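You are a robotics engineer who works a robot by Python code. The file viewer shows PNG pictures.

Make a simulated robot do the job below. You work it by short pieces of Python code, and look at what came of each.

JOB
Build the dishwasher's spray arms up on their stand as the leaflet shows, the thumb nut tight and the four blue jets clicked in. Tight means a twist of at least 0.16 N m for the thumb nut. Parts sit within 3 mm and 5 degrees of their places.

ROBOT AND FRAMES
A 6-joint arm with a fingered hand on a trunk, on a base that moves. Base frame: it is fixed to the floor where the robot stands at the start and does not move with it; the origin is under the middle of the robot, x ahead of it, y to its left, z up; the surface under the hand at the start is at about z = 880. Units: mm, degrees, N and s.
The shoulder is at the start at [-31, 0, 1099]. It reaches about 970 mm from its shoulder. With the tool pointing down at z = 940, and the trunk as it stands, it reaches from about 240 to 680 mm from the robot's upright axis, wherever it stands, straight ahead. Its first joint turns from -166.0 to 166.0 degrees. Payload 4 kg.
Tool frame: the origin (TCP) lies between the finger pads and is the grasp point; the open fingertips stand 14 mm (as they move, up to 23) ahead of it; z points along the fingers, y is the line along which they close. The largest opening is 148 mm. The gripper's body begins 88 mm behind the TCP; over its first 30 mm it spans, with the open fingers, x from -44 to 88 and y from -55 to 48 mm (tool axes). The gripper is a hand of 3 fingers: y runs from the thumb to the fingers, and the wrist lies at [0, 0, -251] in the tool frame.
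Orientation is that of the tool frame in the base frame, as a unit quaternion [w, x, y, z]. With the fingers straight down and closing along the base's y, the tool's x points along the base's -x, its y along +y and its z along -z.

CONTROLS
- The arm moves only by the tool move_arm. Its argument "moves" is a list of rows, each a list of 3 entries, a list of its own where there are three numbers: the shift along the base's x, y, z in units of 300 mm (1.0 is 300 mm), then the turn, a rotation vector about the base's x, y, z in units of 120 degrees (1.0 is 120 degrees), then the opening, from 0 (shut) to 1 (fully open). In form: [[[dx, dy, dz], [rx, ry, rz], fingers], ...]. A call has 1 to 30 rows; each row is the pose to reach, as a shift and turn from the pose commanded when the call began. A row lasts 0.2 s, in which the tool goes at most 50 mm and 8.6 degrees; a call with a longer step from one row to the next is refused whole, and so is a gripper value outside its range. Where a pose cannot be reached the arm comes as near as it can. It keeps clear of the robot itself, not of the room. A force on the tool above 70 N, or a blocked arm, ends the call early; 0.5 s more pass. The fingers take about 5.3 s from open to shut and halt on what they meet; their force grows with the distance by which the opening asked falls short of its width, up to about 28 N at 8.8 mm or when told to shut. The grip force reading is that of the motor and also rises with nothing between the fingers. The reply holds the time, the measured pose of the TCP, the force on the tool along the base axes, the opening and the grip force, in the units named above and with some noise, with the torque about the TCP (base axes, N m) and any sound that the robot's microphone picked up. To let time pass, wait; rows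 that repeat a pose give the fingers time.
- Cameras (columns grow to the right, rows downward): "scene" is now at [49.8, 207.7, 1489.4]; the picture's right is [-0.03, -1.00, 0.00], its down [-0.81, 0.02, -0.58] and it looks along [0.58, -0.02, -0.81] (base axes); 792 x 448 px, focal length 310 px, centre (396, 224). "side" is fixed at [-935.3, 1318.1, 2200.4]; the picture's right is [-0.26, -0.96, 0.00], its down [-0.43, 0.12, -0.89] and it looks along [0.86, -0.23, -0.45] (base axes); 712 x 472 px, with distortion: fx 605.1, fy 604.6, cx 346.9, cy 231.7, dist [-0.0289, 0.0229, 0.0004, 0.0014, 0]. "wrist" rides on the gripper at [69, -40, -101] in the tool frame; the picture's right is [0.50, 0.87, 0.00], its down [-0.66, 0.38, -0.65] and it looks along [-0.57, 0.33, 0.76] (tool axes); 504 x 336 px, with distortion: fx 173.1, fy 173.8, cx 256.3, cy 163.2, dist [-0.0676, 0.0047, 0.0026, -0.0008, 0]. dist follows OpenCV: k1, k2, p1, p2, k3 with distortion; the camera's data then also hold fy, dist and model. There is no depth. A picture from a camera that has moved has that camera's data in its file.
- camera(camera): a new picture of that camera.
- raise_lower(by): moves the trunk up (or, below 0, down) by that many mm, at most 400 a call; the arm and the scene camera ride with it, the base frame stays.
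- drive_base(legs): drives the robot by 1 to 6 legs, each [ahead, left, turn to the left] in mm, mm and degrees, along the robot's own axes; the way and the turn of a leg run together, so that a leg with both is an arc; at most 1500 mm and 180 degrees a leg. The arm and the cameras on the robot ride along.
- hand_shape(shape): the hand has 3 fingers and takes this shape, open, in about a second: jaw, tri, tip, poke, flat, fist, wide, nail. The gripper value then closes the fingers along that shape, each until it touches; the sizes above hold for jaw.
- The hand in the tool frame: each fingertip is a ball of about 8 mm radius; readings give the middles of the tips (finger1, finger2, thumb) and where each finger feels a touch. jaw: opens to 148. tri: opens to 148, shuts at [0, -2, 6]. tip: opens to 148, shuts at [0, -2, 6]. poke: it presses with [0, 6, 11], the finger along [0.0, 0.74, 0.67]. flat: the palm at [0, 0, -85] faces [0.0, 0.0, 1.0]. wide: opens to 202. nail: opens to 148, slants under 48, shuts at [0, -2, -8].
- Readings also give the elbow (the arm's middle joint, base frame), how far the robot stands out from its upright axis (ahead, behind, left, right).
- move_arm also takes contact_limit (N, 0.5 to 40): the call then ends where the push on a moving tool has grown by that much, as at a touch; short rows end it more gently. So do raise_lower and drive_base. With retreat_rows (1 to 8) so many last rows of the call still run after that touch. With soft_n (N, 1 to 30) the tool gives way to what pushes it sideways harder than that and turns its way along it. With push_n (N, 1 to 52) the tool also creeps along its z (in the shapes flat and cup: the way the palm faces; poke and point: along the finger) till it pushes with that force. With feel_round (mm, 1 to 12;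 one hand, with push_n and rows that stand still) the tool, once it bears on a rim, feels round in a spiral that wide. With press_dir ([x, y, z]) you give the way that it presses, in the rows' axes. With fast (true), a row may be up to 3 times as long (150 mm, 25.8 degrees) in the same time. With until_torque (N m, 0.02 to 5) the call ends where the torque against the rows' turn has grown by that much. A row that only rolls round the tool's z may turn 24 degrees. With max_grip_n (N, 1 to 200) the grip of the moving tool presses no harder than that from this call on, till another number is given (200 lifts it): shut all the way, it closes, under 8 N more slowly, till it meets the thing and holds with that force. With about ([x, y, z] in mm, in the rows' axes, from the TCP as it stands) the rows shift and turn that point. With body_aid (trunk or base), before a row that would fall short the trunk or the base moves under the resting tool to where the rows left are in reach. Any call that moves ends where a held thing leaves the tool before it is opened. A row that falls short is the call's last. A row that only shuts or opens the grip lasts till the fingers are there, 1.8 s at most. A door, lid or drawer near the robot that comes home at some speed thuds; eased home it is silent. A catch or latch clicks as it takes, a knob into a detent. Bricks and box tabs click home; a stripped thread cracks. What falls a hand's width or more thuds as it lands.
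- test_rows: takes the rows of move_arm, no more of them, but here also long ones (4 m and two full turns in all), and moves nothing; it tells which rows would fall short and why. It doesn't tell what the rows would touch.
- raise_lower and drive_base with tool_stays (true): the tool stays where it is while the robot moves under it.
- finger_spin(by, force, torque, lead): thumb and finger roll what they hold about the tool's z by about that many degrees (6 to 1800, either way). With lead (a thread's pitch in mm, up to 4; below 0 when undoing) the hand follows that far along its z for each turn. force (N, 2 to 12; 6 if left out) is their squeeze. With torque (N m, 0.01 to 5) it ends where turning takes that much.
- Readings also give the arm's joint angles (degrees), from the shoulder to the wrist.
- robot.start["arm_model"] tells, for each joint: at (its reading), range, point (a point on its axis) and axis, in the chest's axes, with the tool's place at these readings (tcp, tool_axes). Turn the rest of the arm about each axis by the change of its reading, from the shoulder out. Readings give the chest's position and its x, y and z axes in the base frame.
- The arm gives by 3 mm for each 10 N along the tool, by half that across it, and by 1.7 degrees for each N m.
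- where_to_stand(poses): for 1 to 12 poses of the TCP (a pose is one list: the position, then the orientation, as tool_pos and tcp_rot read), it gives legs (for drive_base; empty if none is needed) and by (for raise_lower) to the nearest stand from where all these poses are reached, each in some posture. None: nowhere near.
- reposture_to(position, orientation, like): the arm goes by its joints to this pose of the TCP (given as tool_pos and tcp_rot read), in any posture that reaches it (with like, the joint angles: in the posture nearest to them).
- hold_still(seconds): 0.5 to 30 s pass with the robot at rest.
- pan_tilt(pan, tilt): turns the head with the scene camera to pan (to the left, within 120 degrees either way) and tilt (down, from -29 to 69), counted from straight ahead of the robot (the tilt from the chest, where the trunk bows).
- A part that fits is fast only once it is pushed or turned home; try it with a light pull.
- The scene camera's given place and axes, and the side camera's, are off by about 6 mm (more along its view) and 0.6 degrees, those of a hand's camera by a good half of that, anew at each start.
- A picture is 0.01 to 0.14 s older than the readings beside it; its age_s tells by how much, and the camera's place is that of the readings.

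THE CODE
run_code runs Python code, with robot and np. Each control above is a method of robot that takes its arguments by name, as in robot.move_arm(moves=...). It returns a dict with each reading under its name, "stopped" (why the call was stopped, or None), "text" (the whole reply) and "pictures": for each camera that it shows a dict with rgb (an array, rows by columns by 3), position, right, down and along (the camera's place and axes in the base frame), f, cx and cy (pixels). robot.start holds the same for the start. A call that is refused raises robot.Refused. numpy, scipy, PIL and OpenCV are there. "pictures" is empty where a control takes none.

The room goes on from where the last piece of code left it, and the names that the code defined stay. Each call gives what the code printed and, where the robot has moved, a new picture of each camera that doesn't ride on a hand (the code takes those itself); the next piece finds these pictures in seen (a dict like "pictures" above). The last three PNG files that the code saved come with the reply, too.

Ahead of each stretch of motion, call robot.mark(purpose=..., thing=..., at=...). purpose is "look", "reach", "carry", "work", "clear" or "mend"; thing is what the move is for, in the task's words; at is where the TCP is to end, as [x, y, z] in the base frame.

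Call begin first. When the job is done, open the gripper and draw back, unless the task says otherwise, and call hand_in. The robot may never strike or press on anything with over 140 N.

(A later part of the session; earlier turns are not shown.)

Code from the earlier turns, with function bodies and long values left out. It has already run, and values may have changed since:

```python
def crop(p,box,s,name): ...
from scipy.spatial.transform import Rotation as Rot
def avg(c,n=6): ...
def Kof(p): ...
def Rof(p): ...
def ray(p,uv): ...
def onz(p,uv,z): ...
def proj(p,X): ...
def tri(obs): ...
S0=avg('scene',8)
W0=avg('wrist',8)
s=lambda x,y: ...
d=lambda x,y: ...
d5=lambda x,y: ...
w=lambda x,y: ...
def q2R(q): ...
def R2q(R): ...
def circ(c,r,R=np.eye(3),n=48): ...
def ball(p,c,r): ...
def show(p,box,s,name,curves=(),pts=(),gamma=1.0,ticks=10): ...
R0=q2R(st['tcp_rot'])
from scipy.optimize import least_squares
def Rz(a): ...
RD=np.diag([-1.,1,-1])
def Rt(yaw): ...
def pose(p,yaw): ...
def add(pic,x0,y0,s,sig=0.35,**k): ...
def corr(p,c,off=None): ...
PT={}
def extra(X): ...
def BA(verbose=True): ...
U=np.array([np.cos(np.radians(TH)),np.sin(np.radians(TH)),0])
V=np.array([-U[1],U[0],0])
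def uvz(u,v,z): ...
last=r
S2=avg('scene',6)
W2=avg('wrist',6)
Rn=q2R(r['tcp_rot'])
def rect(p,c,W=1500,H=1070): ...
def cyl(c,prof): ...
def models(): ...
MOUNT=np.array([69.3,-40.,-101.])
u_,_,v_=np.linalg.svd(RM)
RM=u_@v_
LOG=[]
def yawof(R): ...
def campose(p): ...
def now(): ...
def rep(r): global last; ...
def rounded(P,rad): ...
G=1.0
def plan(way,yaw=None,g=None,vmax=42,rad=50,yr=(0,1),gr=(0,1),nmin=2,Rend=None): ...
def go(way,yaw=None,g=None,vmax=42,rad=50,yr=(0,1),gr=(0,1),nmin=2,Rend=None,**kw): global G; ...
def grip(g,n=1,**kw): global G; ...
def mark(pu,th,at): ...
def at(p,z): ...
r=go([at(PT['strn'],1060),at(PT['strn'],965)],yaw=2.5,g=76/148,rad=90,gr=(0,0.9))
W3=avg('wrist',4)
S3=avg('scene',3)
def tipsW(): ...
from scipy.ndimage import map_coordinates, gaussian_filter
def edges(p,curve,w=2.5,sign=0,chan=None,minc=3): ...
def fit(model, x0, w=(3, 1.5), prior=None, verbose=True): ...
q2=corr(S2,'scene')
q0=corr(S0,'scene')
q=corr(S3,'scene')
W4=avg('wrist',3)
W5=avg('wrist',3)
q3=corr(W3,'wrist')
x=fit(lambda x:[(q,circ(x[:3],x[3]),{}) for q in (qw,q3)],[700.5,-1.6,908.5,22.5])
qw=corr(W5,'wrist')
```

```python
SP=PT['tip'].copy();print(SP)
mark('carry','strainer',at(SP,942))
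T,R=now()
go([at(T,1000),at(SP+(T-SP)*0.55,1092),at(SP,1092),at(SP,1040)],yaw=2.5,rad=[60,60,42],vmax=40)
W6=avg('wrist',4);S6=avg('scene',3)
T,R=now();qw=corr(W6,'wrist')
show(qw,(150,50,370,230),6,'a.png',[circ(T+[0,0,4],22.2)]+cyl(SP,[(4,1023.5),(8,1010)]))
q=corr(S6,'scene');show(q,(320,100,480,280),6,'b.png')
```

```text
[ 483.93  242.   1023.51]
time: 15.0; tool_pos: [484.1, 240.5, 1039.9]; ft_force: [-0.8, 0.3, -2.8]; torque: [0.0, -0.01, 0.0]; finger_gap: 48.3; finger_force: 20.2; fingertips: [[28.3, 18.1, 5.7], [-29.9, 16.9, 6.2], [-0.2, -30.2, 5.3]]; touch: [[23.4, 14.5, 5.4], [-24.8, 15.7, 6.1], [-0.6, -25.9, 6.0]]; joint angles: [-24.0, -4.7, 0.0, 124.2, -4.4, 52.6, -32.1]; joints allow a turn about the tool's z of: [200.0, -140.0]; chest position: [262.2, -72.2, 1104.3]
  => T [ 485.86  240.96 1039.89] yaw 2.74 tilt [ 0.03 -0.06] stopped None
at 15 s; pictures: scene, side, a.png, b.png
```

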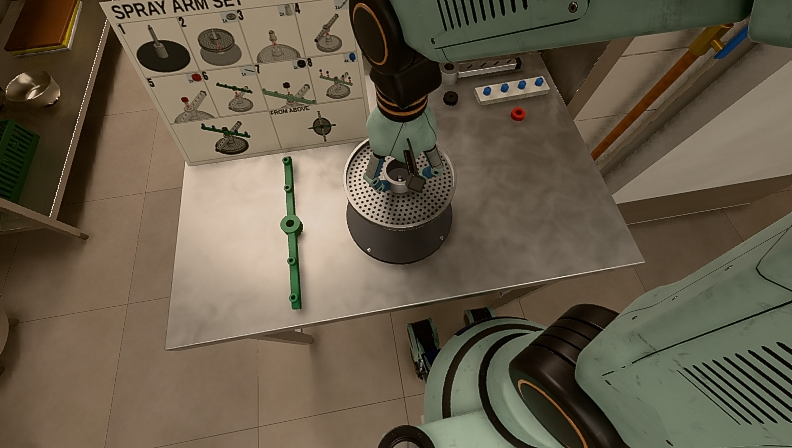

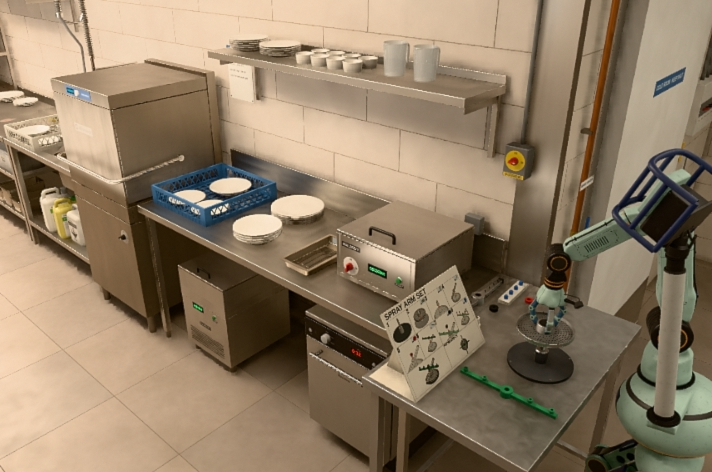

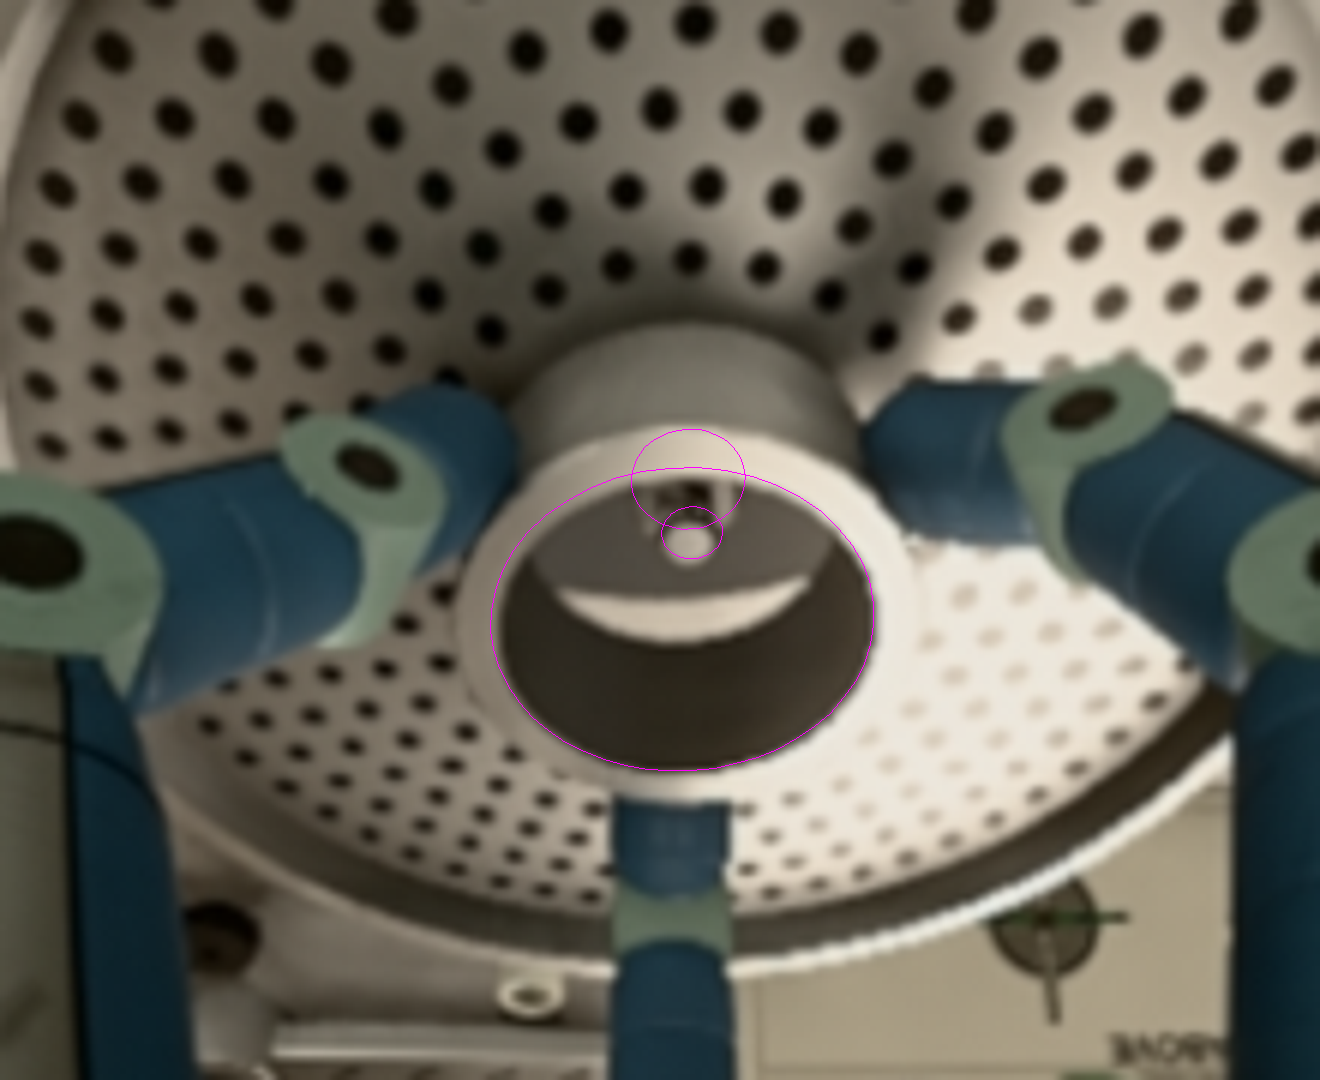

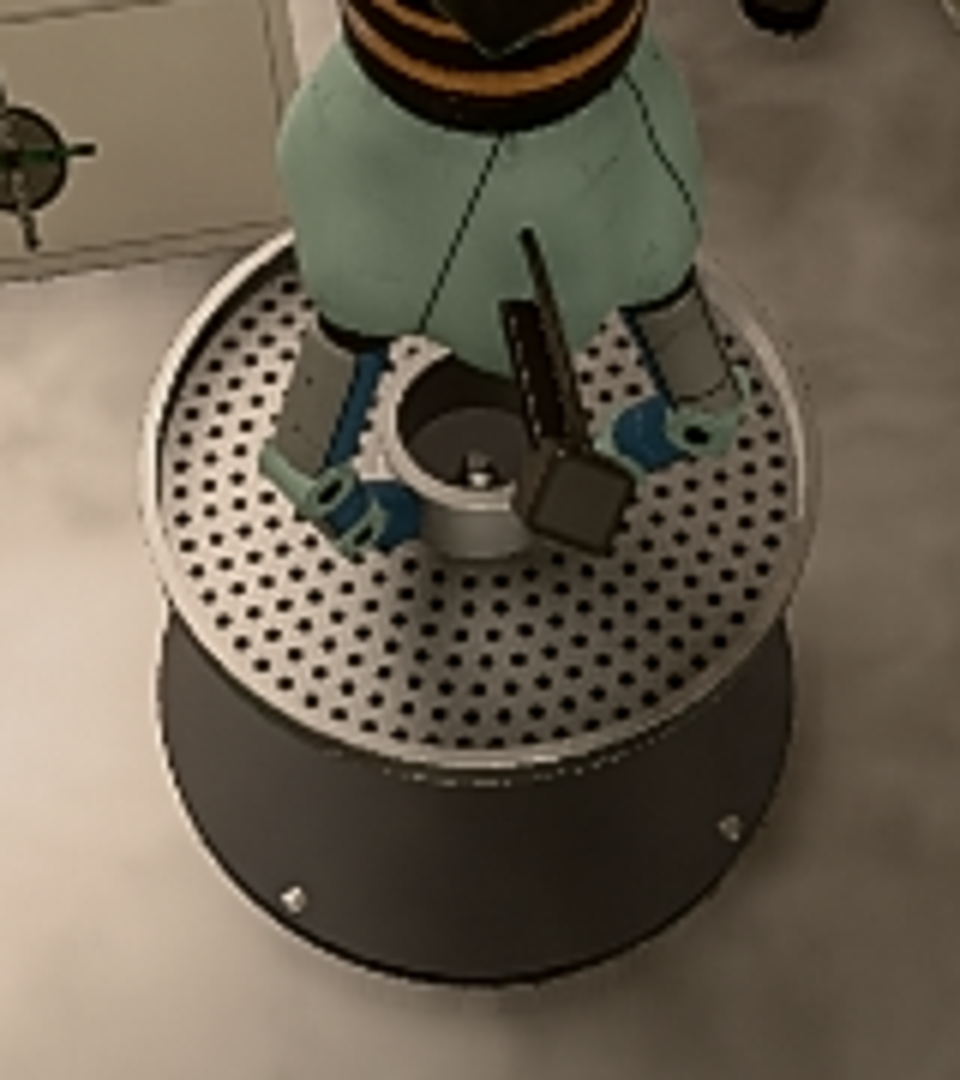

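```python
go([[484.2,242,973]],yaw=2.5,vmax=20)
W7=avg('wrist',4);S7=avg('scene',3)
T,R=now();qw=corr(W7,'wrist')
show(qw,(150,70,370,270),6,'a.png',[circ(T+[0,0,4],22.2)]+cyl(SP,[(4,1023.5),(8,1010),(8,977)]))
q=corr(S7,'scene');show(q,(320,110,480,280),6,'b.png')
```

```text
time: 16.4; tool_pos: [482.1, 241.4, 972.2]; ft_force: [-0.4, -0.3, -2.4]; torque: [-0.02, 0.04, 0.04]; finger_gap: 48.4; finger_force: 19.9; fingertips: [[28.3, 18.1, 5.7], [-29.9, 16.9, 6.2], [-0.2, -30.2, 5.3]]; touch: [[24.2, 14.0, 5.9], [-25.3, 16.3, 5.5], [-1.3, -24.8, 6.8]]; joint angles: [-23.4, 2.0, 0.0, 129.4, -4.7, 40.5, -31.3]; joints allow a turn about the tool's z of: [200.0, -140.0]; chest position: [262.1, -72.5, 1104.3]
  => T [483.29 241.98 972.76] yaw 2.19 tilt [-0.19  0.37] stopped None
at 16 s; pictures: scene, side, a.png, b.png
```

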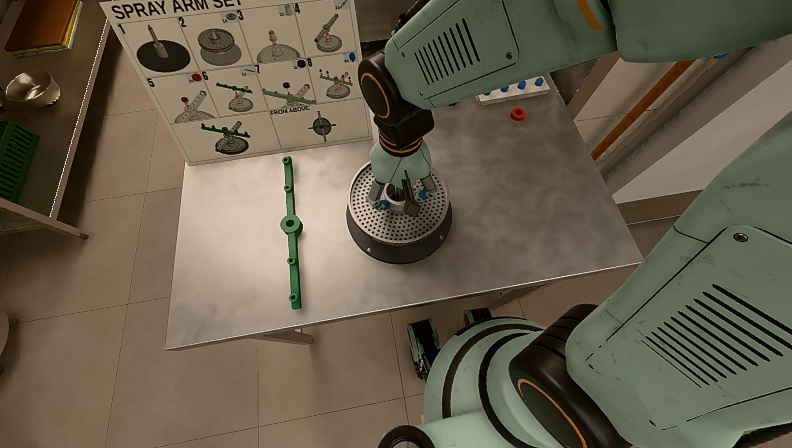

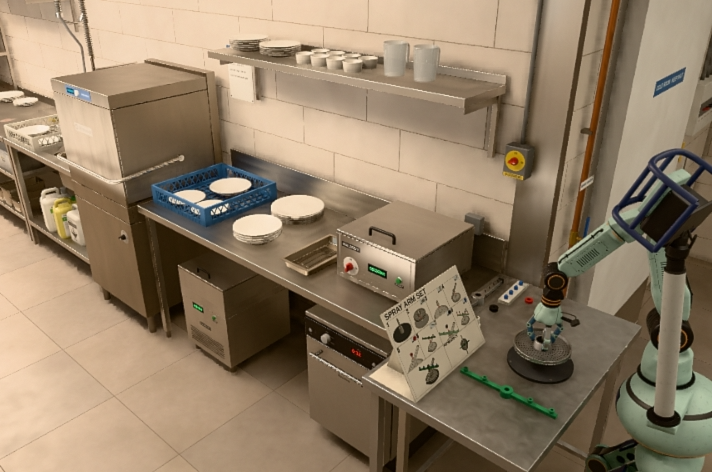

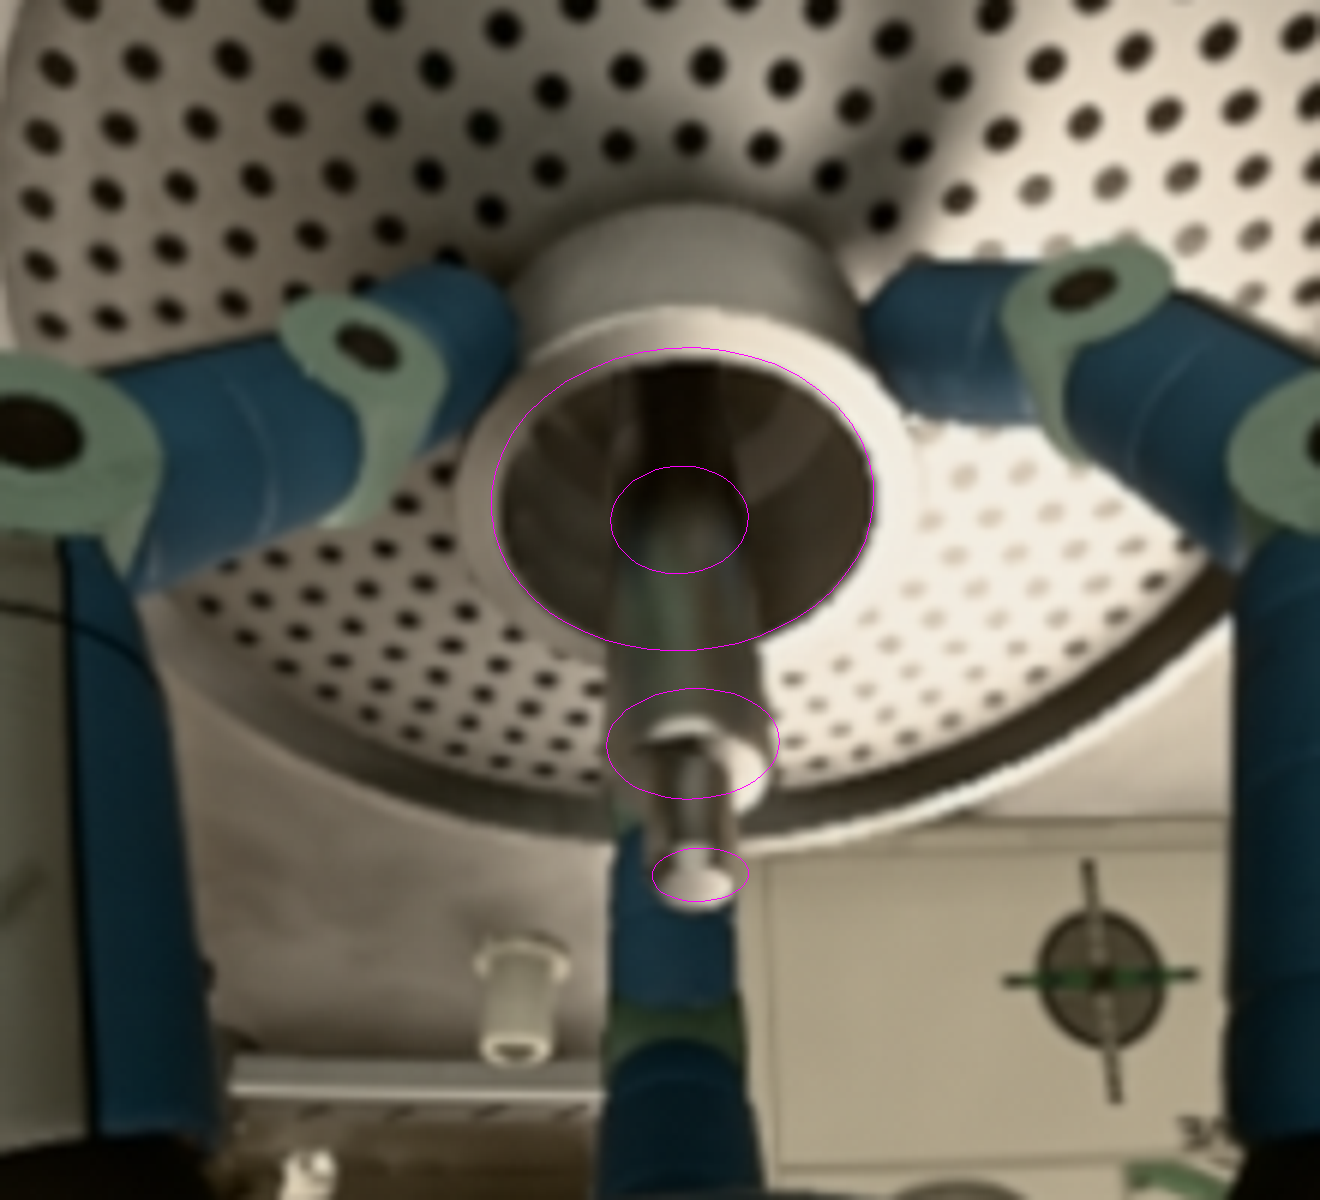

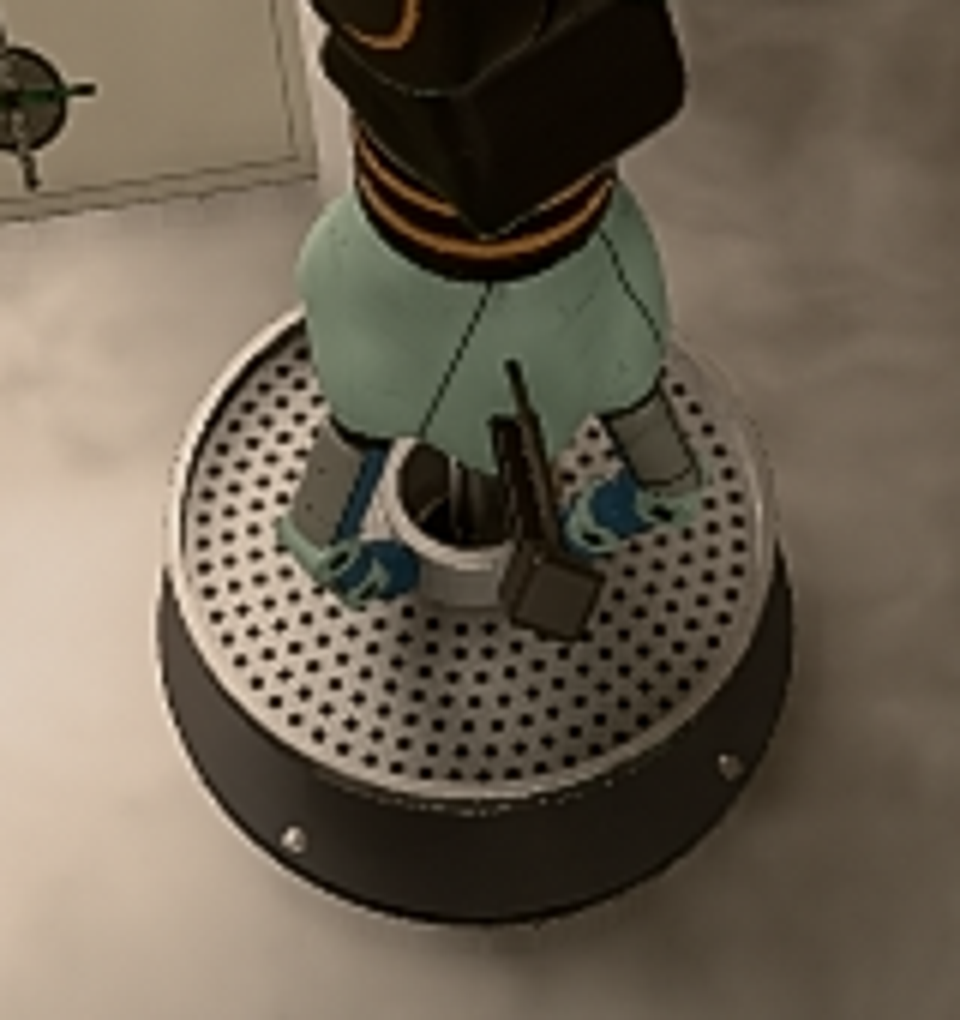

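```python
X,e=tri([(corr(W6,'wrist'),(150+689/6,50+541/6)),(corr(W7,'wrist'),(150+695/6,70+888/6))]);print(X,e)
T,R=now()
x=fit(lambda x:[(qw,circ([x[0],x[1],T[2]+4.3],x[2]),{})],[T[0],T[1],22.]);print(x[:2]-T[:2])
go([[484.2,242,967],[484.2,242,942.5]],yaw=2.5,vmax=5,rad=3,contact_limit=6)
W8=avg('wrist',3);qw=corr(W8,'wrist')
show(qw,(130,70,390,320),5,'a.png')
```

```text
[ 484.79  242.03 1024.2 ] [0.028628477764706502, 0.028628477764868307]
fit [483.64 242.82  21.88] n 43 med 0.1
[0.35 0.84]
time: 18.4; tool_pos: [483.1, 241.2, 943.0]; ft_force: [-2.0, -2.0, -1.1]; torque: [0.0, 0.05, -0.02]; finger_gap: 48.8; finger_force: 20.0; fingertips: [[27.9, 17.0, 5.8], [-29.9, 16.9, 6.2], [-0.2, -30.2, 5.3]]; touch: [[24.5, 13.3, 6.6], [-24.7, 15.1, 6.0], [-0.5, -25.6, 5.8]]; joint angles: [-23.4, 5.7, 0.0, 130.9, -6.2, 35.6, -30.2]; joints allow a turn about the tool's z of: [200.0, -140.0]; chest position: [261.9, -72.6, 1104.3]
  => T [483.11 241.31 944.13] yaw 2.54 tilt [ 0.14 -0.18] stopped None
at 18 s; pictures: scene, side, a.png
```

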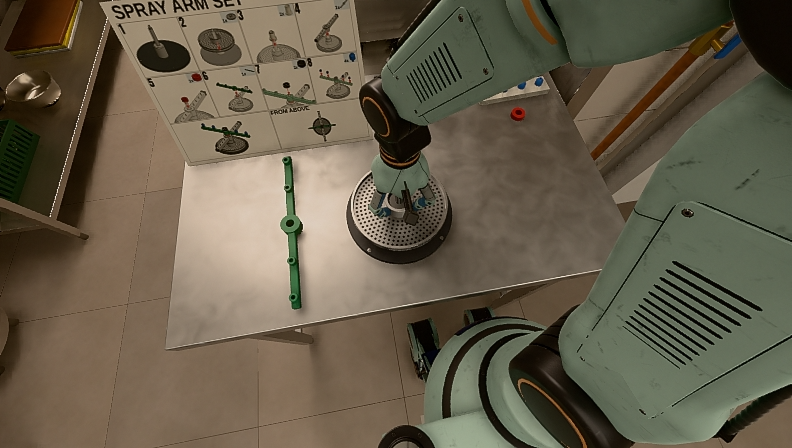

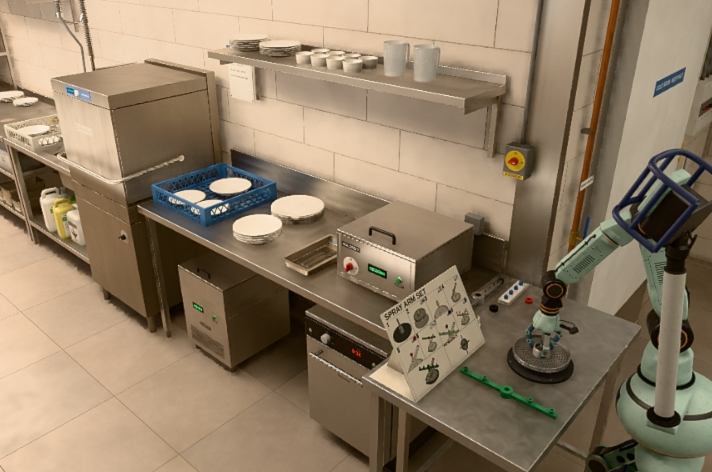

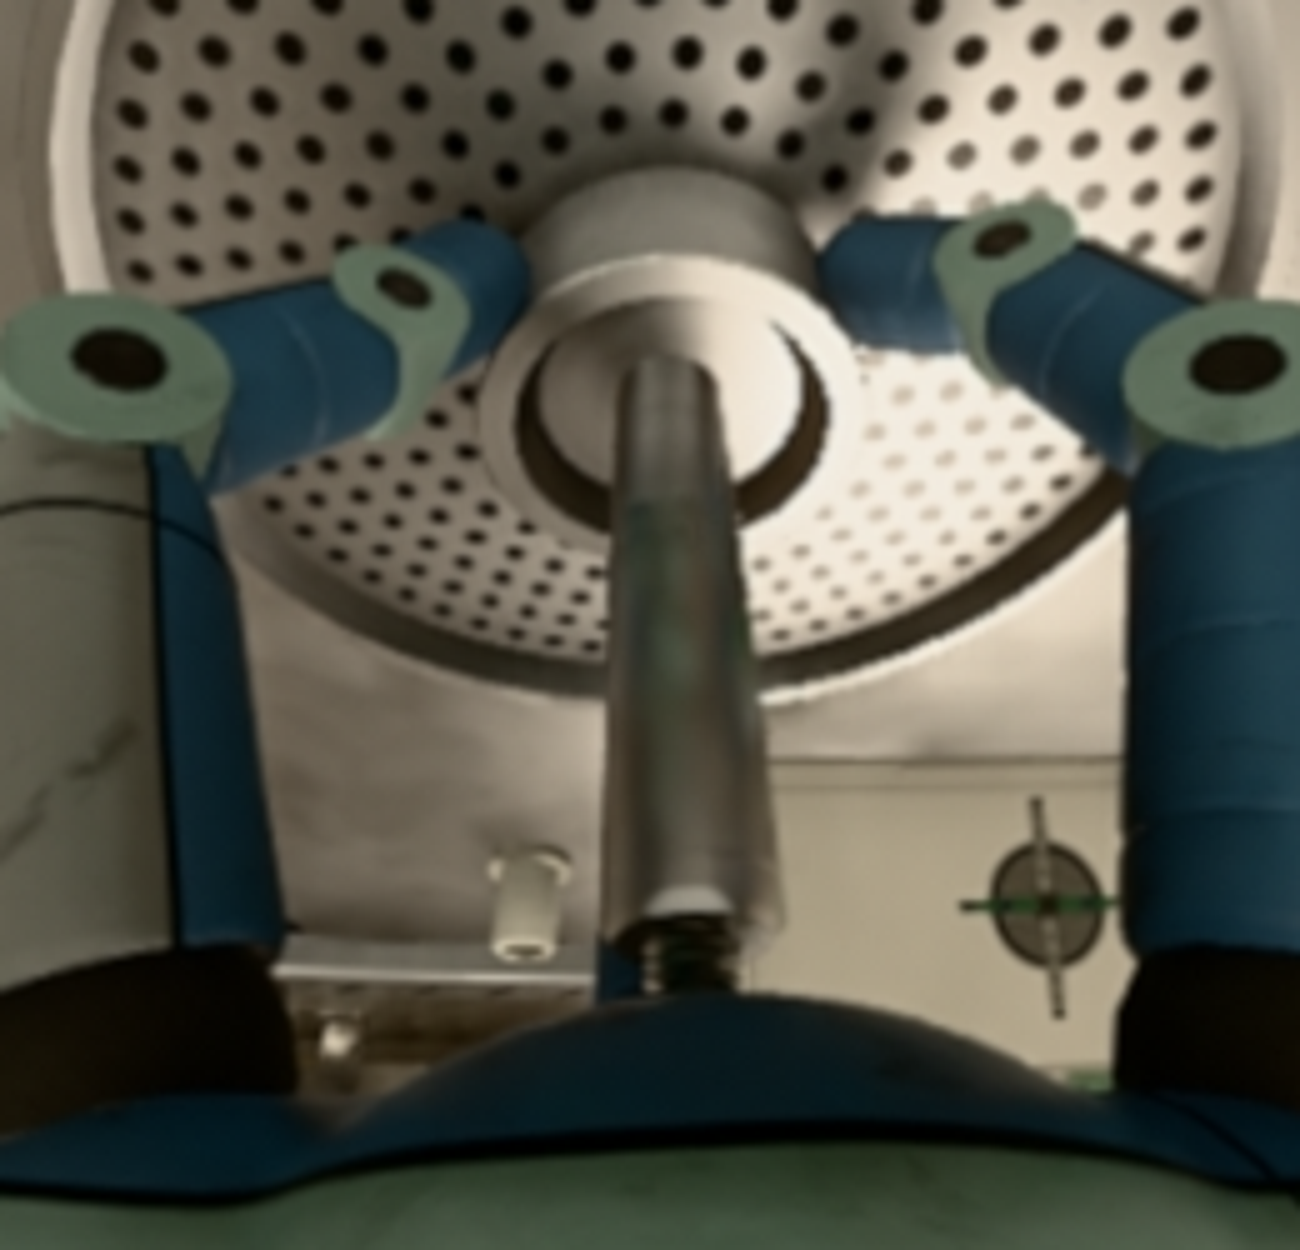

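```python
T,R=now()
mark('clear','strainer',T)
rows=[[[0,0,0],[0,0,0],g/148] for g in (48,52,56,62)]
G=rows[-1][2];rep(robot.move_arm(moves=rows))
W9=avg('wrist',3);qw=corr(W9,'wrist');S9=avg('scene',3)
show(qw,(130,20,390,280),5,'a.png',cyl(SP,[(28,921),(93,905),(22,936),(19,939)]))
q=corr(S9,'scene');show(q,(320,130,480,280),6,'b.png',cyl(SP,[(28,921),(93,905),(93,891)]))
```

```text
time: 19.8; tool_pos: [484.0, 243.1, 943.3]; ft_force: [-1.0, 0.9, -0.7]; mean force: [-0.72, -0.83, -0.58]; torque: [0.01, 0.0, 0.0]; finger_gap: 62.3; finger_force: 0.0; fingertips: [[34.3, 19.8, 6.2], [-32.7, 19.4, 6.2], [0.1, -39.1, 6.9]]; joint angles: [-23.5, 5.8, 0.0, 130.8, -6.3, 35.5, -30.1]; joints allow a turn about the tool's z of: [200.0, -140.0]; chest position: [262.1, -72.4, 1104.3]
  => T [485.33 242.4  943.11] yaw 2.43 tilt [ 0.16 -0.11] stopped None
at 20 s; pictures: scene, side, a.png, b.png
```

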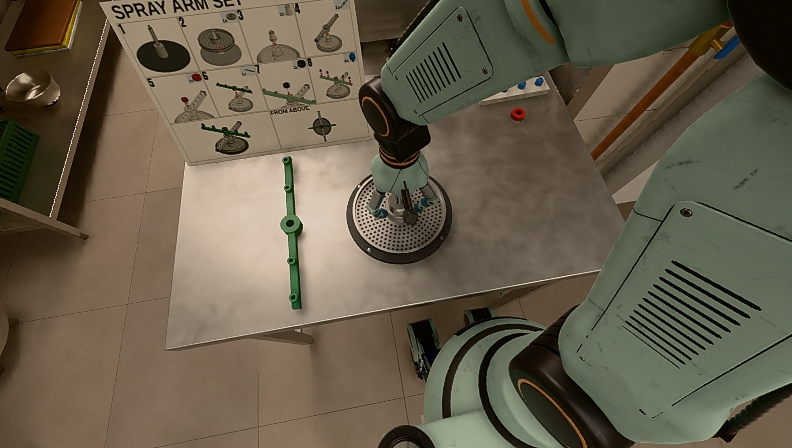

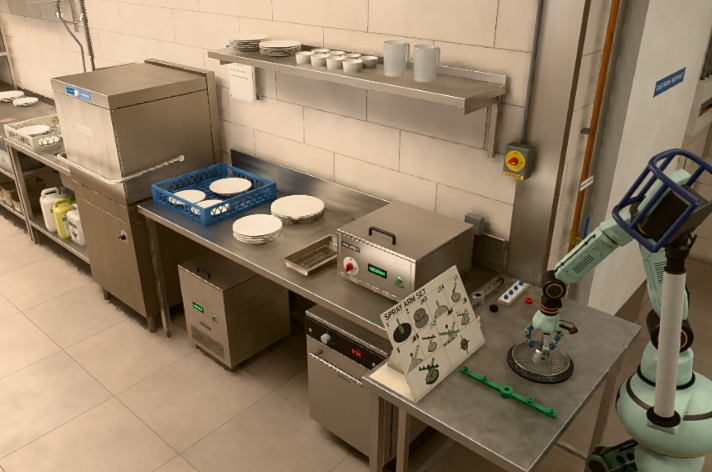

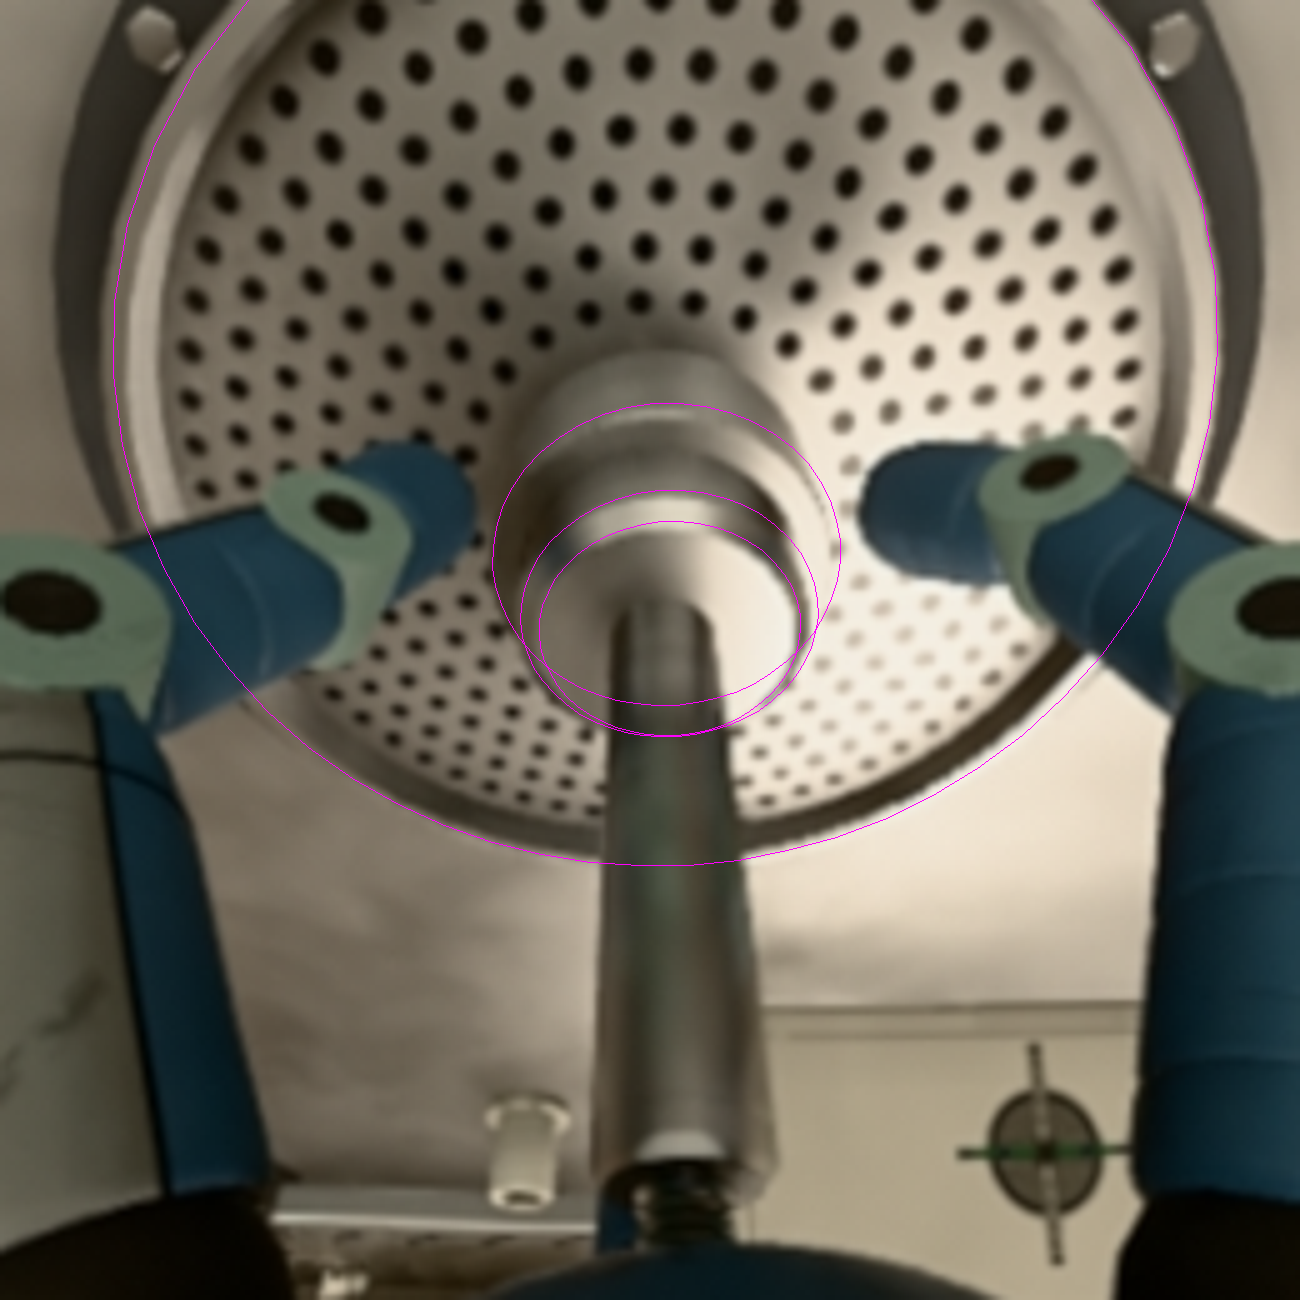

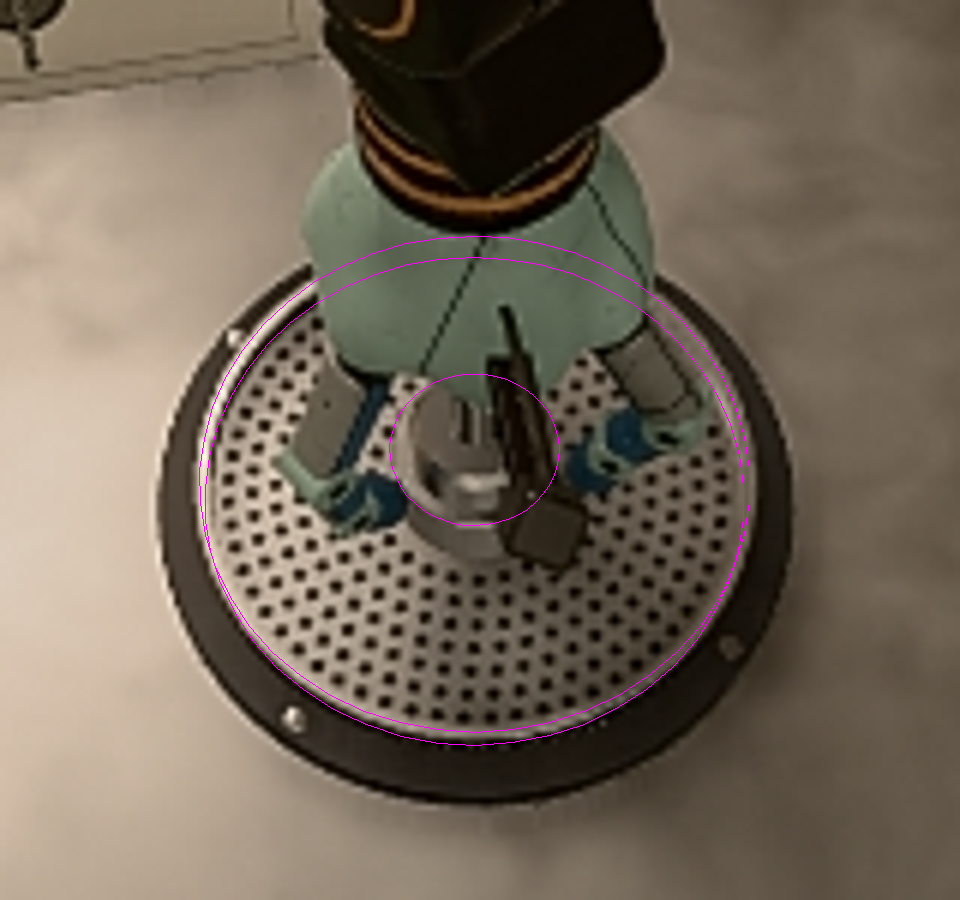

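```python
# filtered estimate of the commanded pose
def meas(r):
    T,R=now();R2=q2R(r['tcp_rot'])
    return (T+np.array(r['tool_pos']))/2, Rot.from_matrix([R,R2]).mean().as_matrix()
CT,CR=meas(last);CT=(CT+np.array([484.2,242,942.5]))/2;CN=2
def run(rows,**kw):
    global CT,CR,CN,G
    r=robot.move_arm(moves=rows,**kw);rep(r);Tm,Rm=meas(r);G=rows[-1][2]
    F=np.array(r.get('mean force',r['ft_force']),float)
    if np.linalg.norm(F)>3: Tm=Tm-F*np.array([.15,.15,.3])
    Tp=CT+300*np.array(rows[-1][0]);Rp=Rot.from_rotvec(np.radians(120*np.array(rows[-1][1]))).as_matrix()@CR
    if r['stopped'] or any(k in kw for k in('push_n','soft_n')) or np.linalg.norm(Tm-Tp)>3.5:
        CT,CR,CN=Tm,Rm,1
    else:
        CN=min(CN+1,6);CT=Tp+(Tm-Tp)/CN;CR=Rot.from_rotvec(Rot.from_matrix(Rm@Rp.T).as_rotvec()/CN).as_matrix()@Rp
    print('  cmd',CT,'%.2f'%yawof(CR))
    return r
def resync(r):
    global CT,CR,CN
    rep(r);CT,CR=meas(r);CN=1;return r
def plan(way,yaw=None,g=None,vmax=42,rad=50,yr=(0,1),gr=(0,1),nmin=2,Rend=None):
    T,R=CT,CR;P=rounded([T]+list(way),rad)
    sl=np.r_[0,np.cumsum(np.linalg.norm(np.diff(P,axis=0),axis=1))+1e-9*np.arange(1,len(P))];L=sl[-1]
    Re=Rend if Rend is not None else (R if yaw is None else Rt(yaw))
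    rv=np.degrees(Rot.from_matrix(Re@R.T).as_rotvec())
    g=G if g is None else g
    sm=lambda x:(lambda y:y*y*(3-2*y))(np.clip(x,0,1))
    for n in range(nmin,31):
        t=np.linspace(0,1,400);v=np.minimum(1,np.minimum(t,1-t)/0.28);f=np.cumsum(v);f/=f[-1]
        f=np.interp(np.arange(0,n+1)/n,t,f)
        X=np.c_[[np.interp(f*L,sl,P[:,k]) for k in range(3)]].T
        w=np.clip((f-yr[0])/(yr[1]-yr[0]),0,1)
        if np.linalg.norm(np.diff(X,axis=0),axis=1).max()<=vmax and np.diff(w).max()*np.linalg.norm(rv)<=8.3: break
    gg=G+(g-G)*np.clip((np.arange(n+1)/n-gr[0])/(gr[1]-gr[0]),0,1)
    return [[[float(x) for x in (X[i]-T)/300],[float(x) for x in rv*w[i]/120],float(gg[i])] for i in range(1,n+1)]
def go(way,yaw=None,g=None,vmax=42,rad=50,yr=(0,1),gr=(0,1),nmin=2,Rend=None,**kw):
    return run(plan(way,yaw,g,vmax,rad,yr,gr,nmin,Rend),**kw)
def grip(g,n=1,**kw): return run([[[0,0,0],[0,0,0],float(g)]]*n,**kw)
BU=PT['bush'].copy();print(BU)
mark('reach','white bush',at(BU,911))
go([at(CT,1075),at(BU-8*V-45*U,1030),at(BU,985),at(BU,950)],yaw=32.5,g=44/148,rad=[32,60,20],yr=(0.1,0.7),gr=(0.35,0.9))
W10=avg('wrist',4);qw=corr(W10,'wrist');S10=avg('scene',4)
show(qw,(170,50,350,200),7,'a.png',cyl(BU,[(8.3,915.3),(12,915.3),(17,883)]))
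q=corr(S10,'scene');show(q,(320,30,480,280),5,'b.png',cyl(SP,[(28,921),(93,905),(93,891)]))
```

```text
[747.12 352.   915.43]
time: 23.4; tool_pos: [744.1, 352.3, 947.9]; ft_force: [-0.8, -0.4, -0.2]; torque: [-0.01, -0.02, 0.0]; finger_gap: 43.6; finger_force: 0.0; fingertips: [[26.2, 15.2, 5.3], [-25.7, 15.0, 6.5], [-0.5, -30.0, 6.7]]; joint angles: [-7.6, 36.8, 0.0, 73.7, -1.3, 60.7, -80.3]; joints allow a turn about the tool's z of: [250.0, -90.0]; chest position: [262.1, -72.4, 1104.3]
  => T [745.   352.32 949.16] yaw 32.59 tilt [0.04 0.11] stopped None
  cmd [746.27 352.1  949.51] 32.54
at 23 s; pictures: scene, side, a.png, b.png
```

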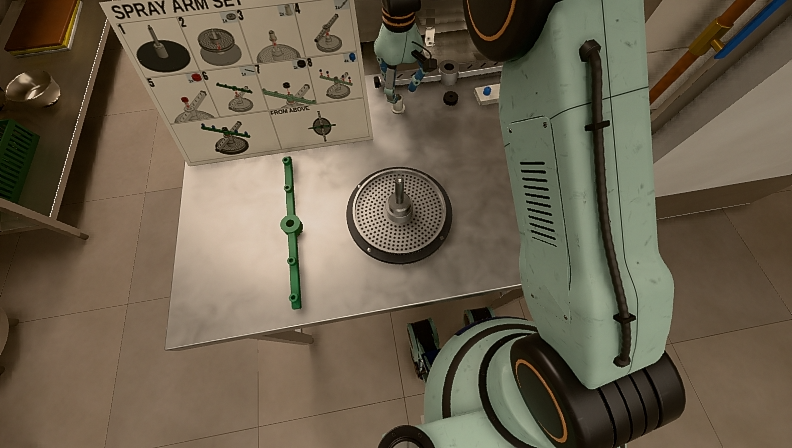

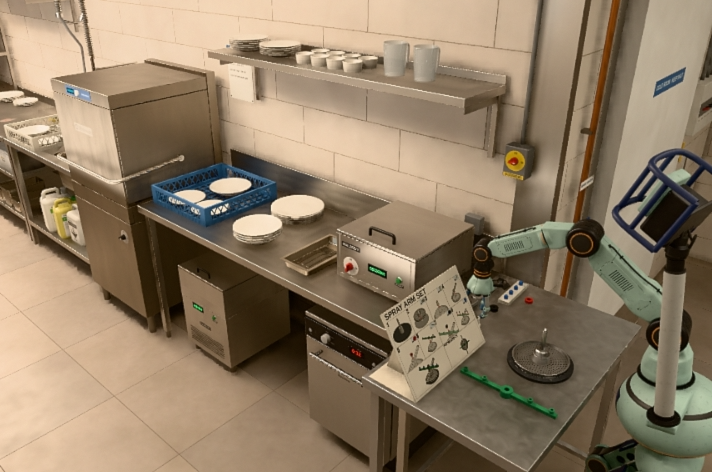

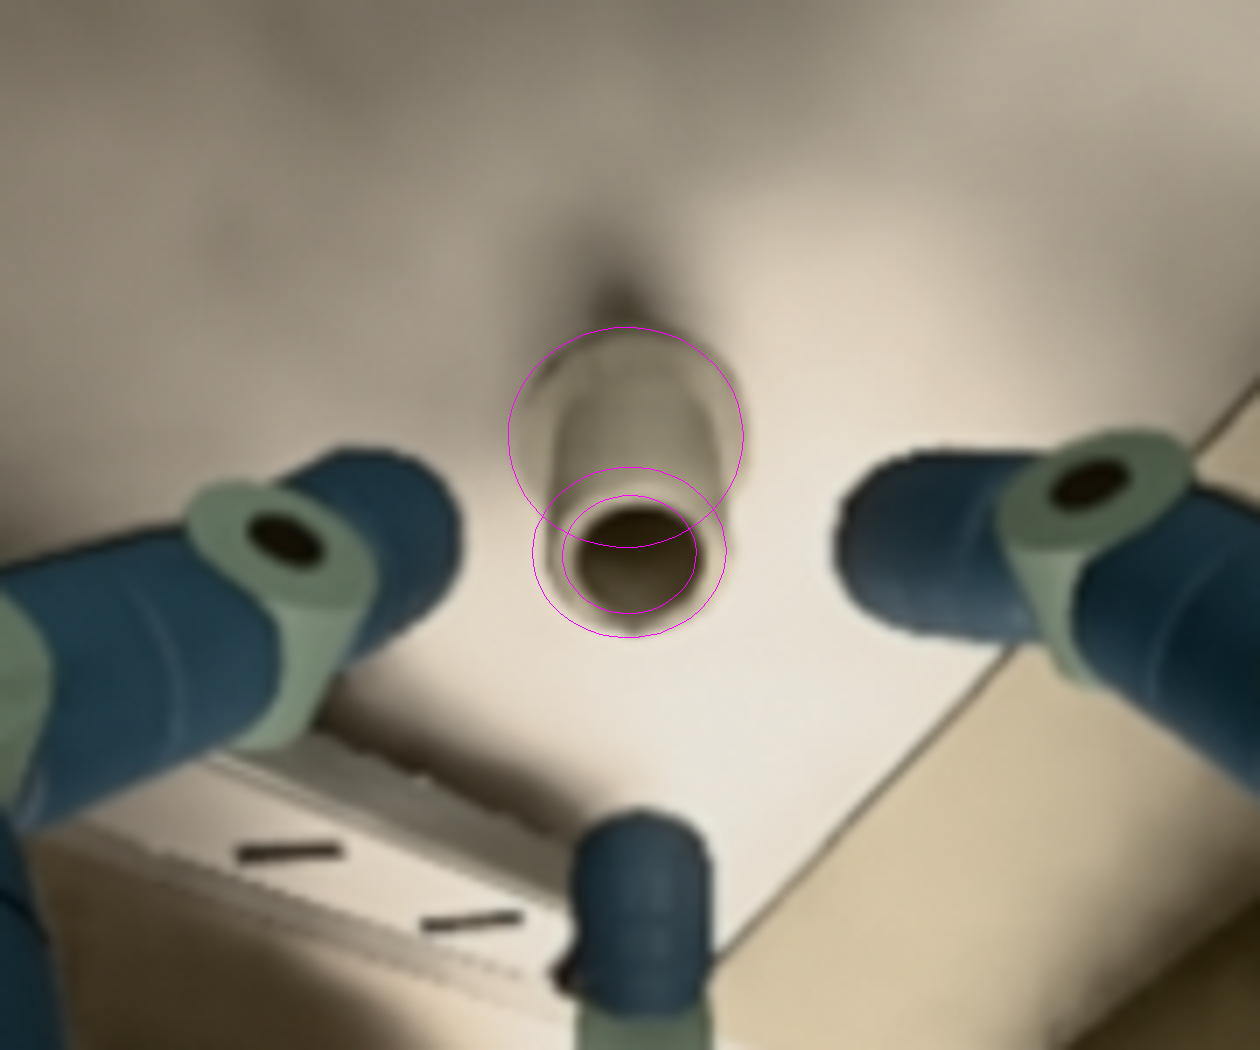

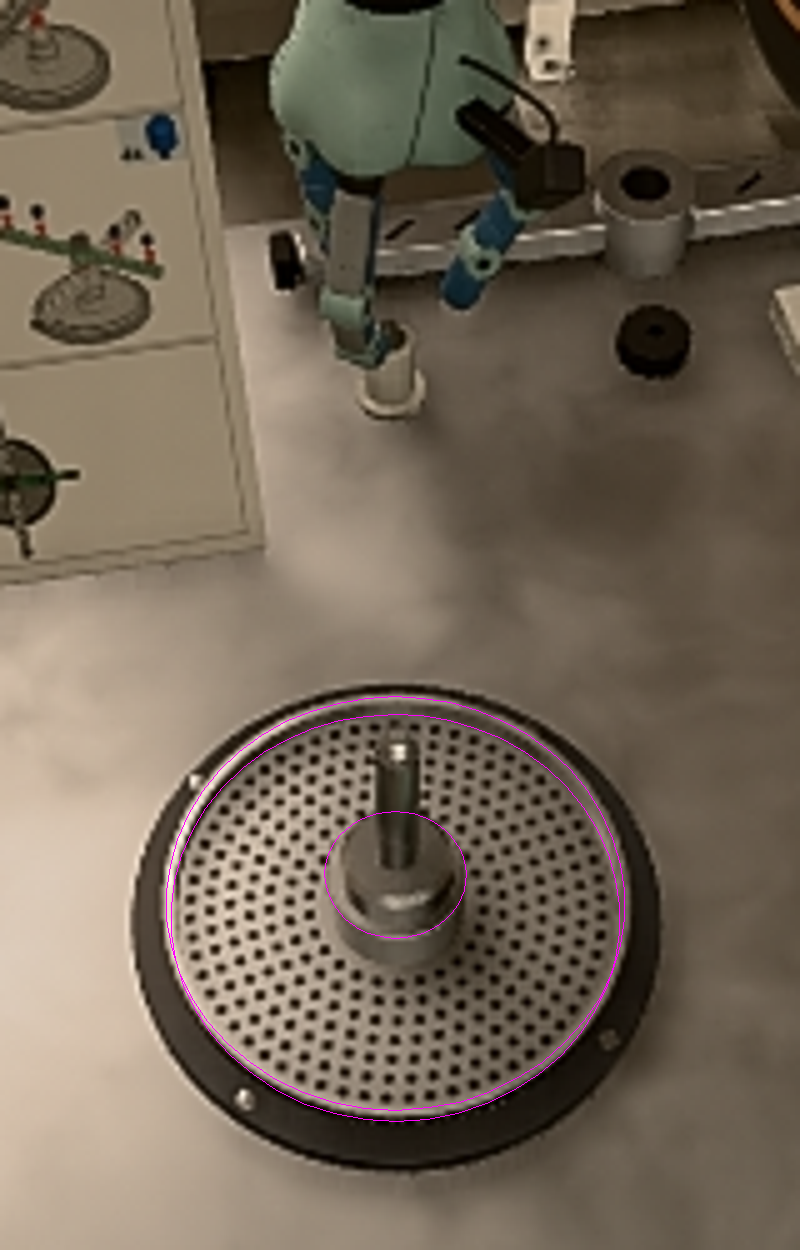

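```python
def hole(W,c,z,r,w=(3,1.5),**k):
    q=corr(W,'wrist');T,R=campose(W)
    x=fit(lambda x:[(q,circ([x[0],x[1],z],x[2]),k)],[c[0],c[1],r],w=w)
    rel=at(x,z)-T;print('  rel',rel,'tool',rel@R);return rel,x
rel,x=hole(W10,BU,915.3,8.2)
go([at(CT+rel,911.5)],yaw=32.5,vmax=18,g=38/148)
W11=avg('wrist',2);rel,x=hole(W11,x,915.3,8.2)
if np.linalg.norm(rel[:2])<3:
    grip(0.05,max_grip_n=12)
W12=avg('wrist',3);rel,x=hole(W12,x,915.3,8.2)
show(corr(W12,'wrist'),(190,80,330,200),7,'a.png',cyl(x,[(x[2],915.3),(17,883)]))
```

```text
fit [746.35 353.46   8.09] n 43 med 0.05
  rel [  1.35   1.14 -33.86] tool [-1.7   0.19 33.86]
time: 24.5; tool_pos: [748.7, 353.8, 911.8]; ft_force: [0.7, 0.1, 0.7]; torque: [0.03, 0.01, -0.05]; finger_gap: 38.9; finger_force: 0.0; fingertips: [[23.4, 13.0, 4.7], [-22.6, 12.3, 5.4], [-0.6, -26.5, 6.0]]; joint angles: [-7.5, 39.9, 0.0, 74.2, -1.3, 57.1, -80.3]; joints allow a turn about the tool's z of: [250.0, -90.0]; chest position: [262.1, -72.4, 1104.3]
  => T [748.61 353.9  913.08] yaw 32.59 tilt [0.09 0.09] stopped None
  cmd [747.88 353.4  911.73] 32.53
fit [747.72 353.33   8.1 ] n 49 med 0.06
  rel [-0.89 -0.56  2.22] tool [ 1.05  0.01 -2.23]
time: 25.6; tool_pos: [748.6, 353.6, 911.6]; ft_force: [0.0, -0.7, 0.6]; mean force: [0.08, -0.01, 0.54]; torque: [-0.04, -0.01, -0.01]; finger_gap: 23.6; finger_force: 12.1; fingertips: [[15.5, 8.5, 5.6], [-13.4, 8.4, 5.0], [0.5, -17.6, 4.6]]; touch: [[11.0, 4.2, 5.0], [-8.6, 5.7, 5.7], [-0.2, -11.9, 5.2]]; joint angles: [-7.5, 39.9, 0.0, 74.3, -1.3, 57.0, -80.3]; joints allow a turn about the tool's z of: [250.0, -90.0]; chest position: [262.1, -72.4, 1104.3]
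  => T [748.53 353.71 912.89] yaw 32.58 tilt [0.1 0.1] stopped None
  cmd [748.01 353.45 911.84] 32.54
fit [748.85 353.27   8.31] n 49 med 0.05
  rel [ 0.32 -0.44  2.41] tool [-0.04 -0.54 -2.41]
at 26 s; pictures: scene, side, a.png
```

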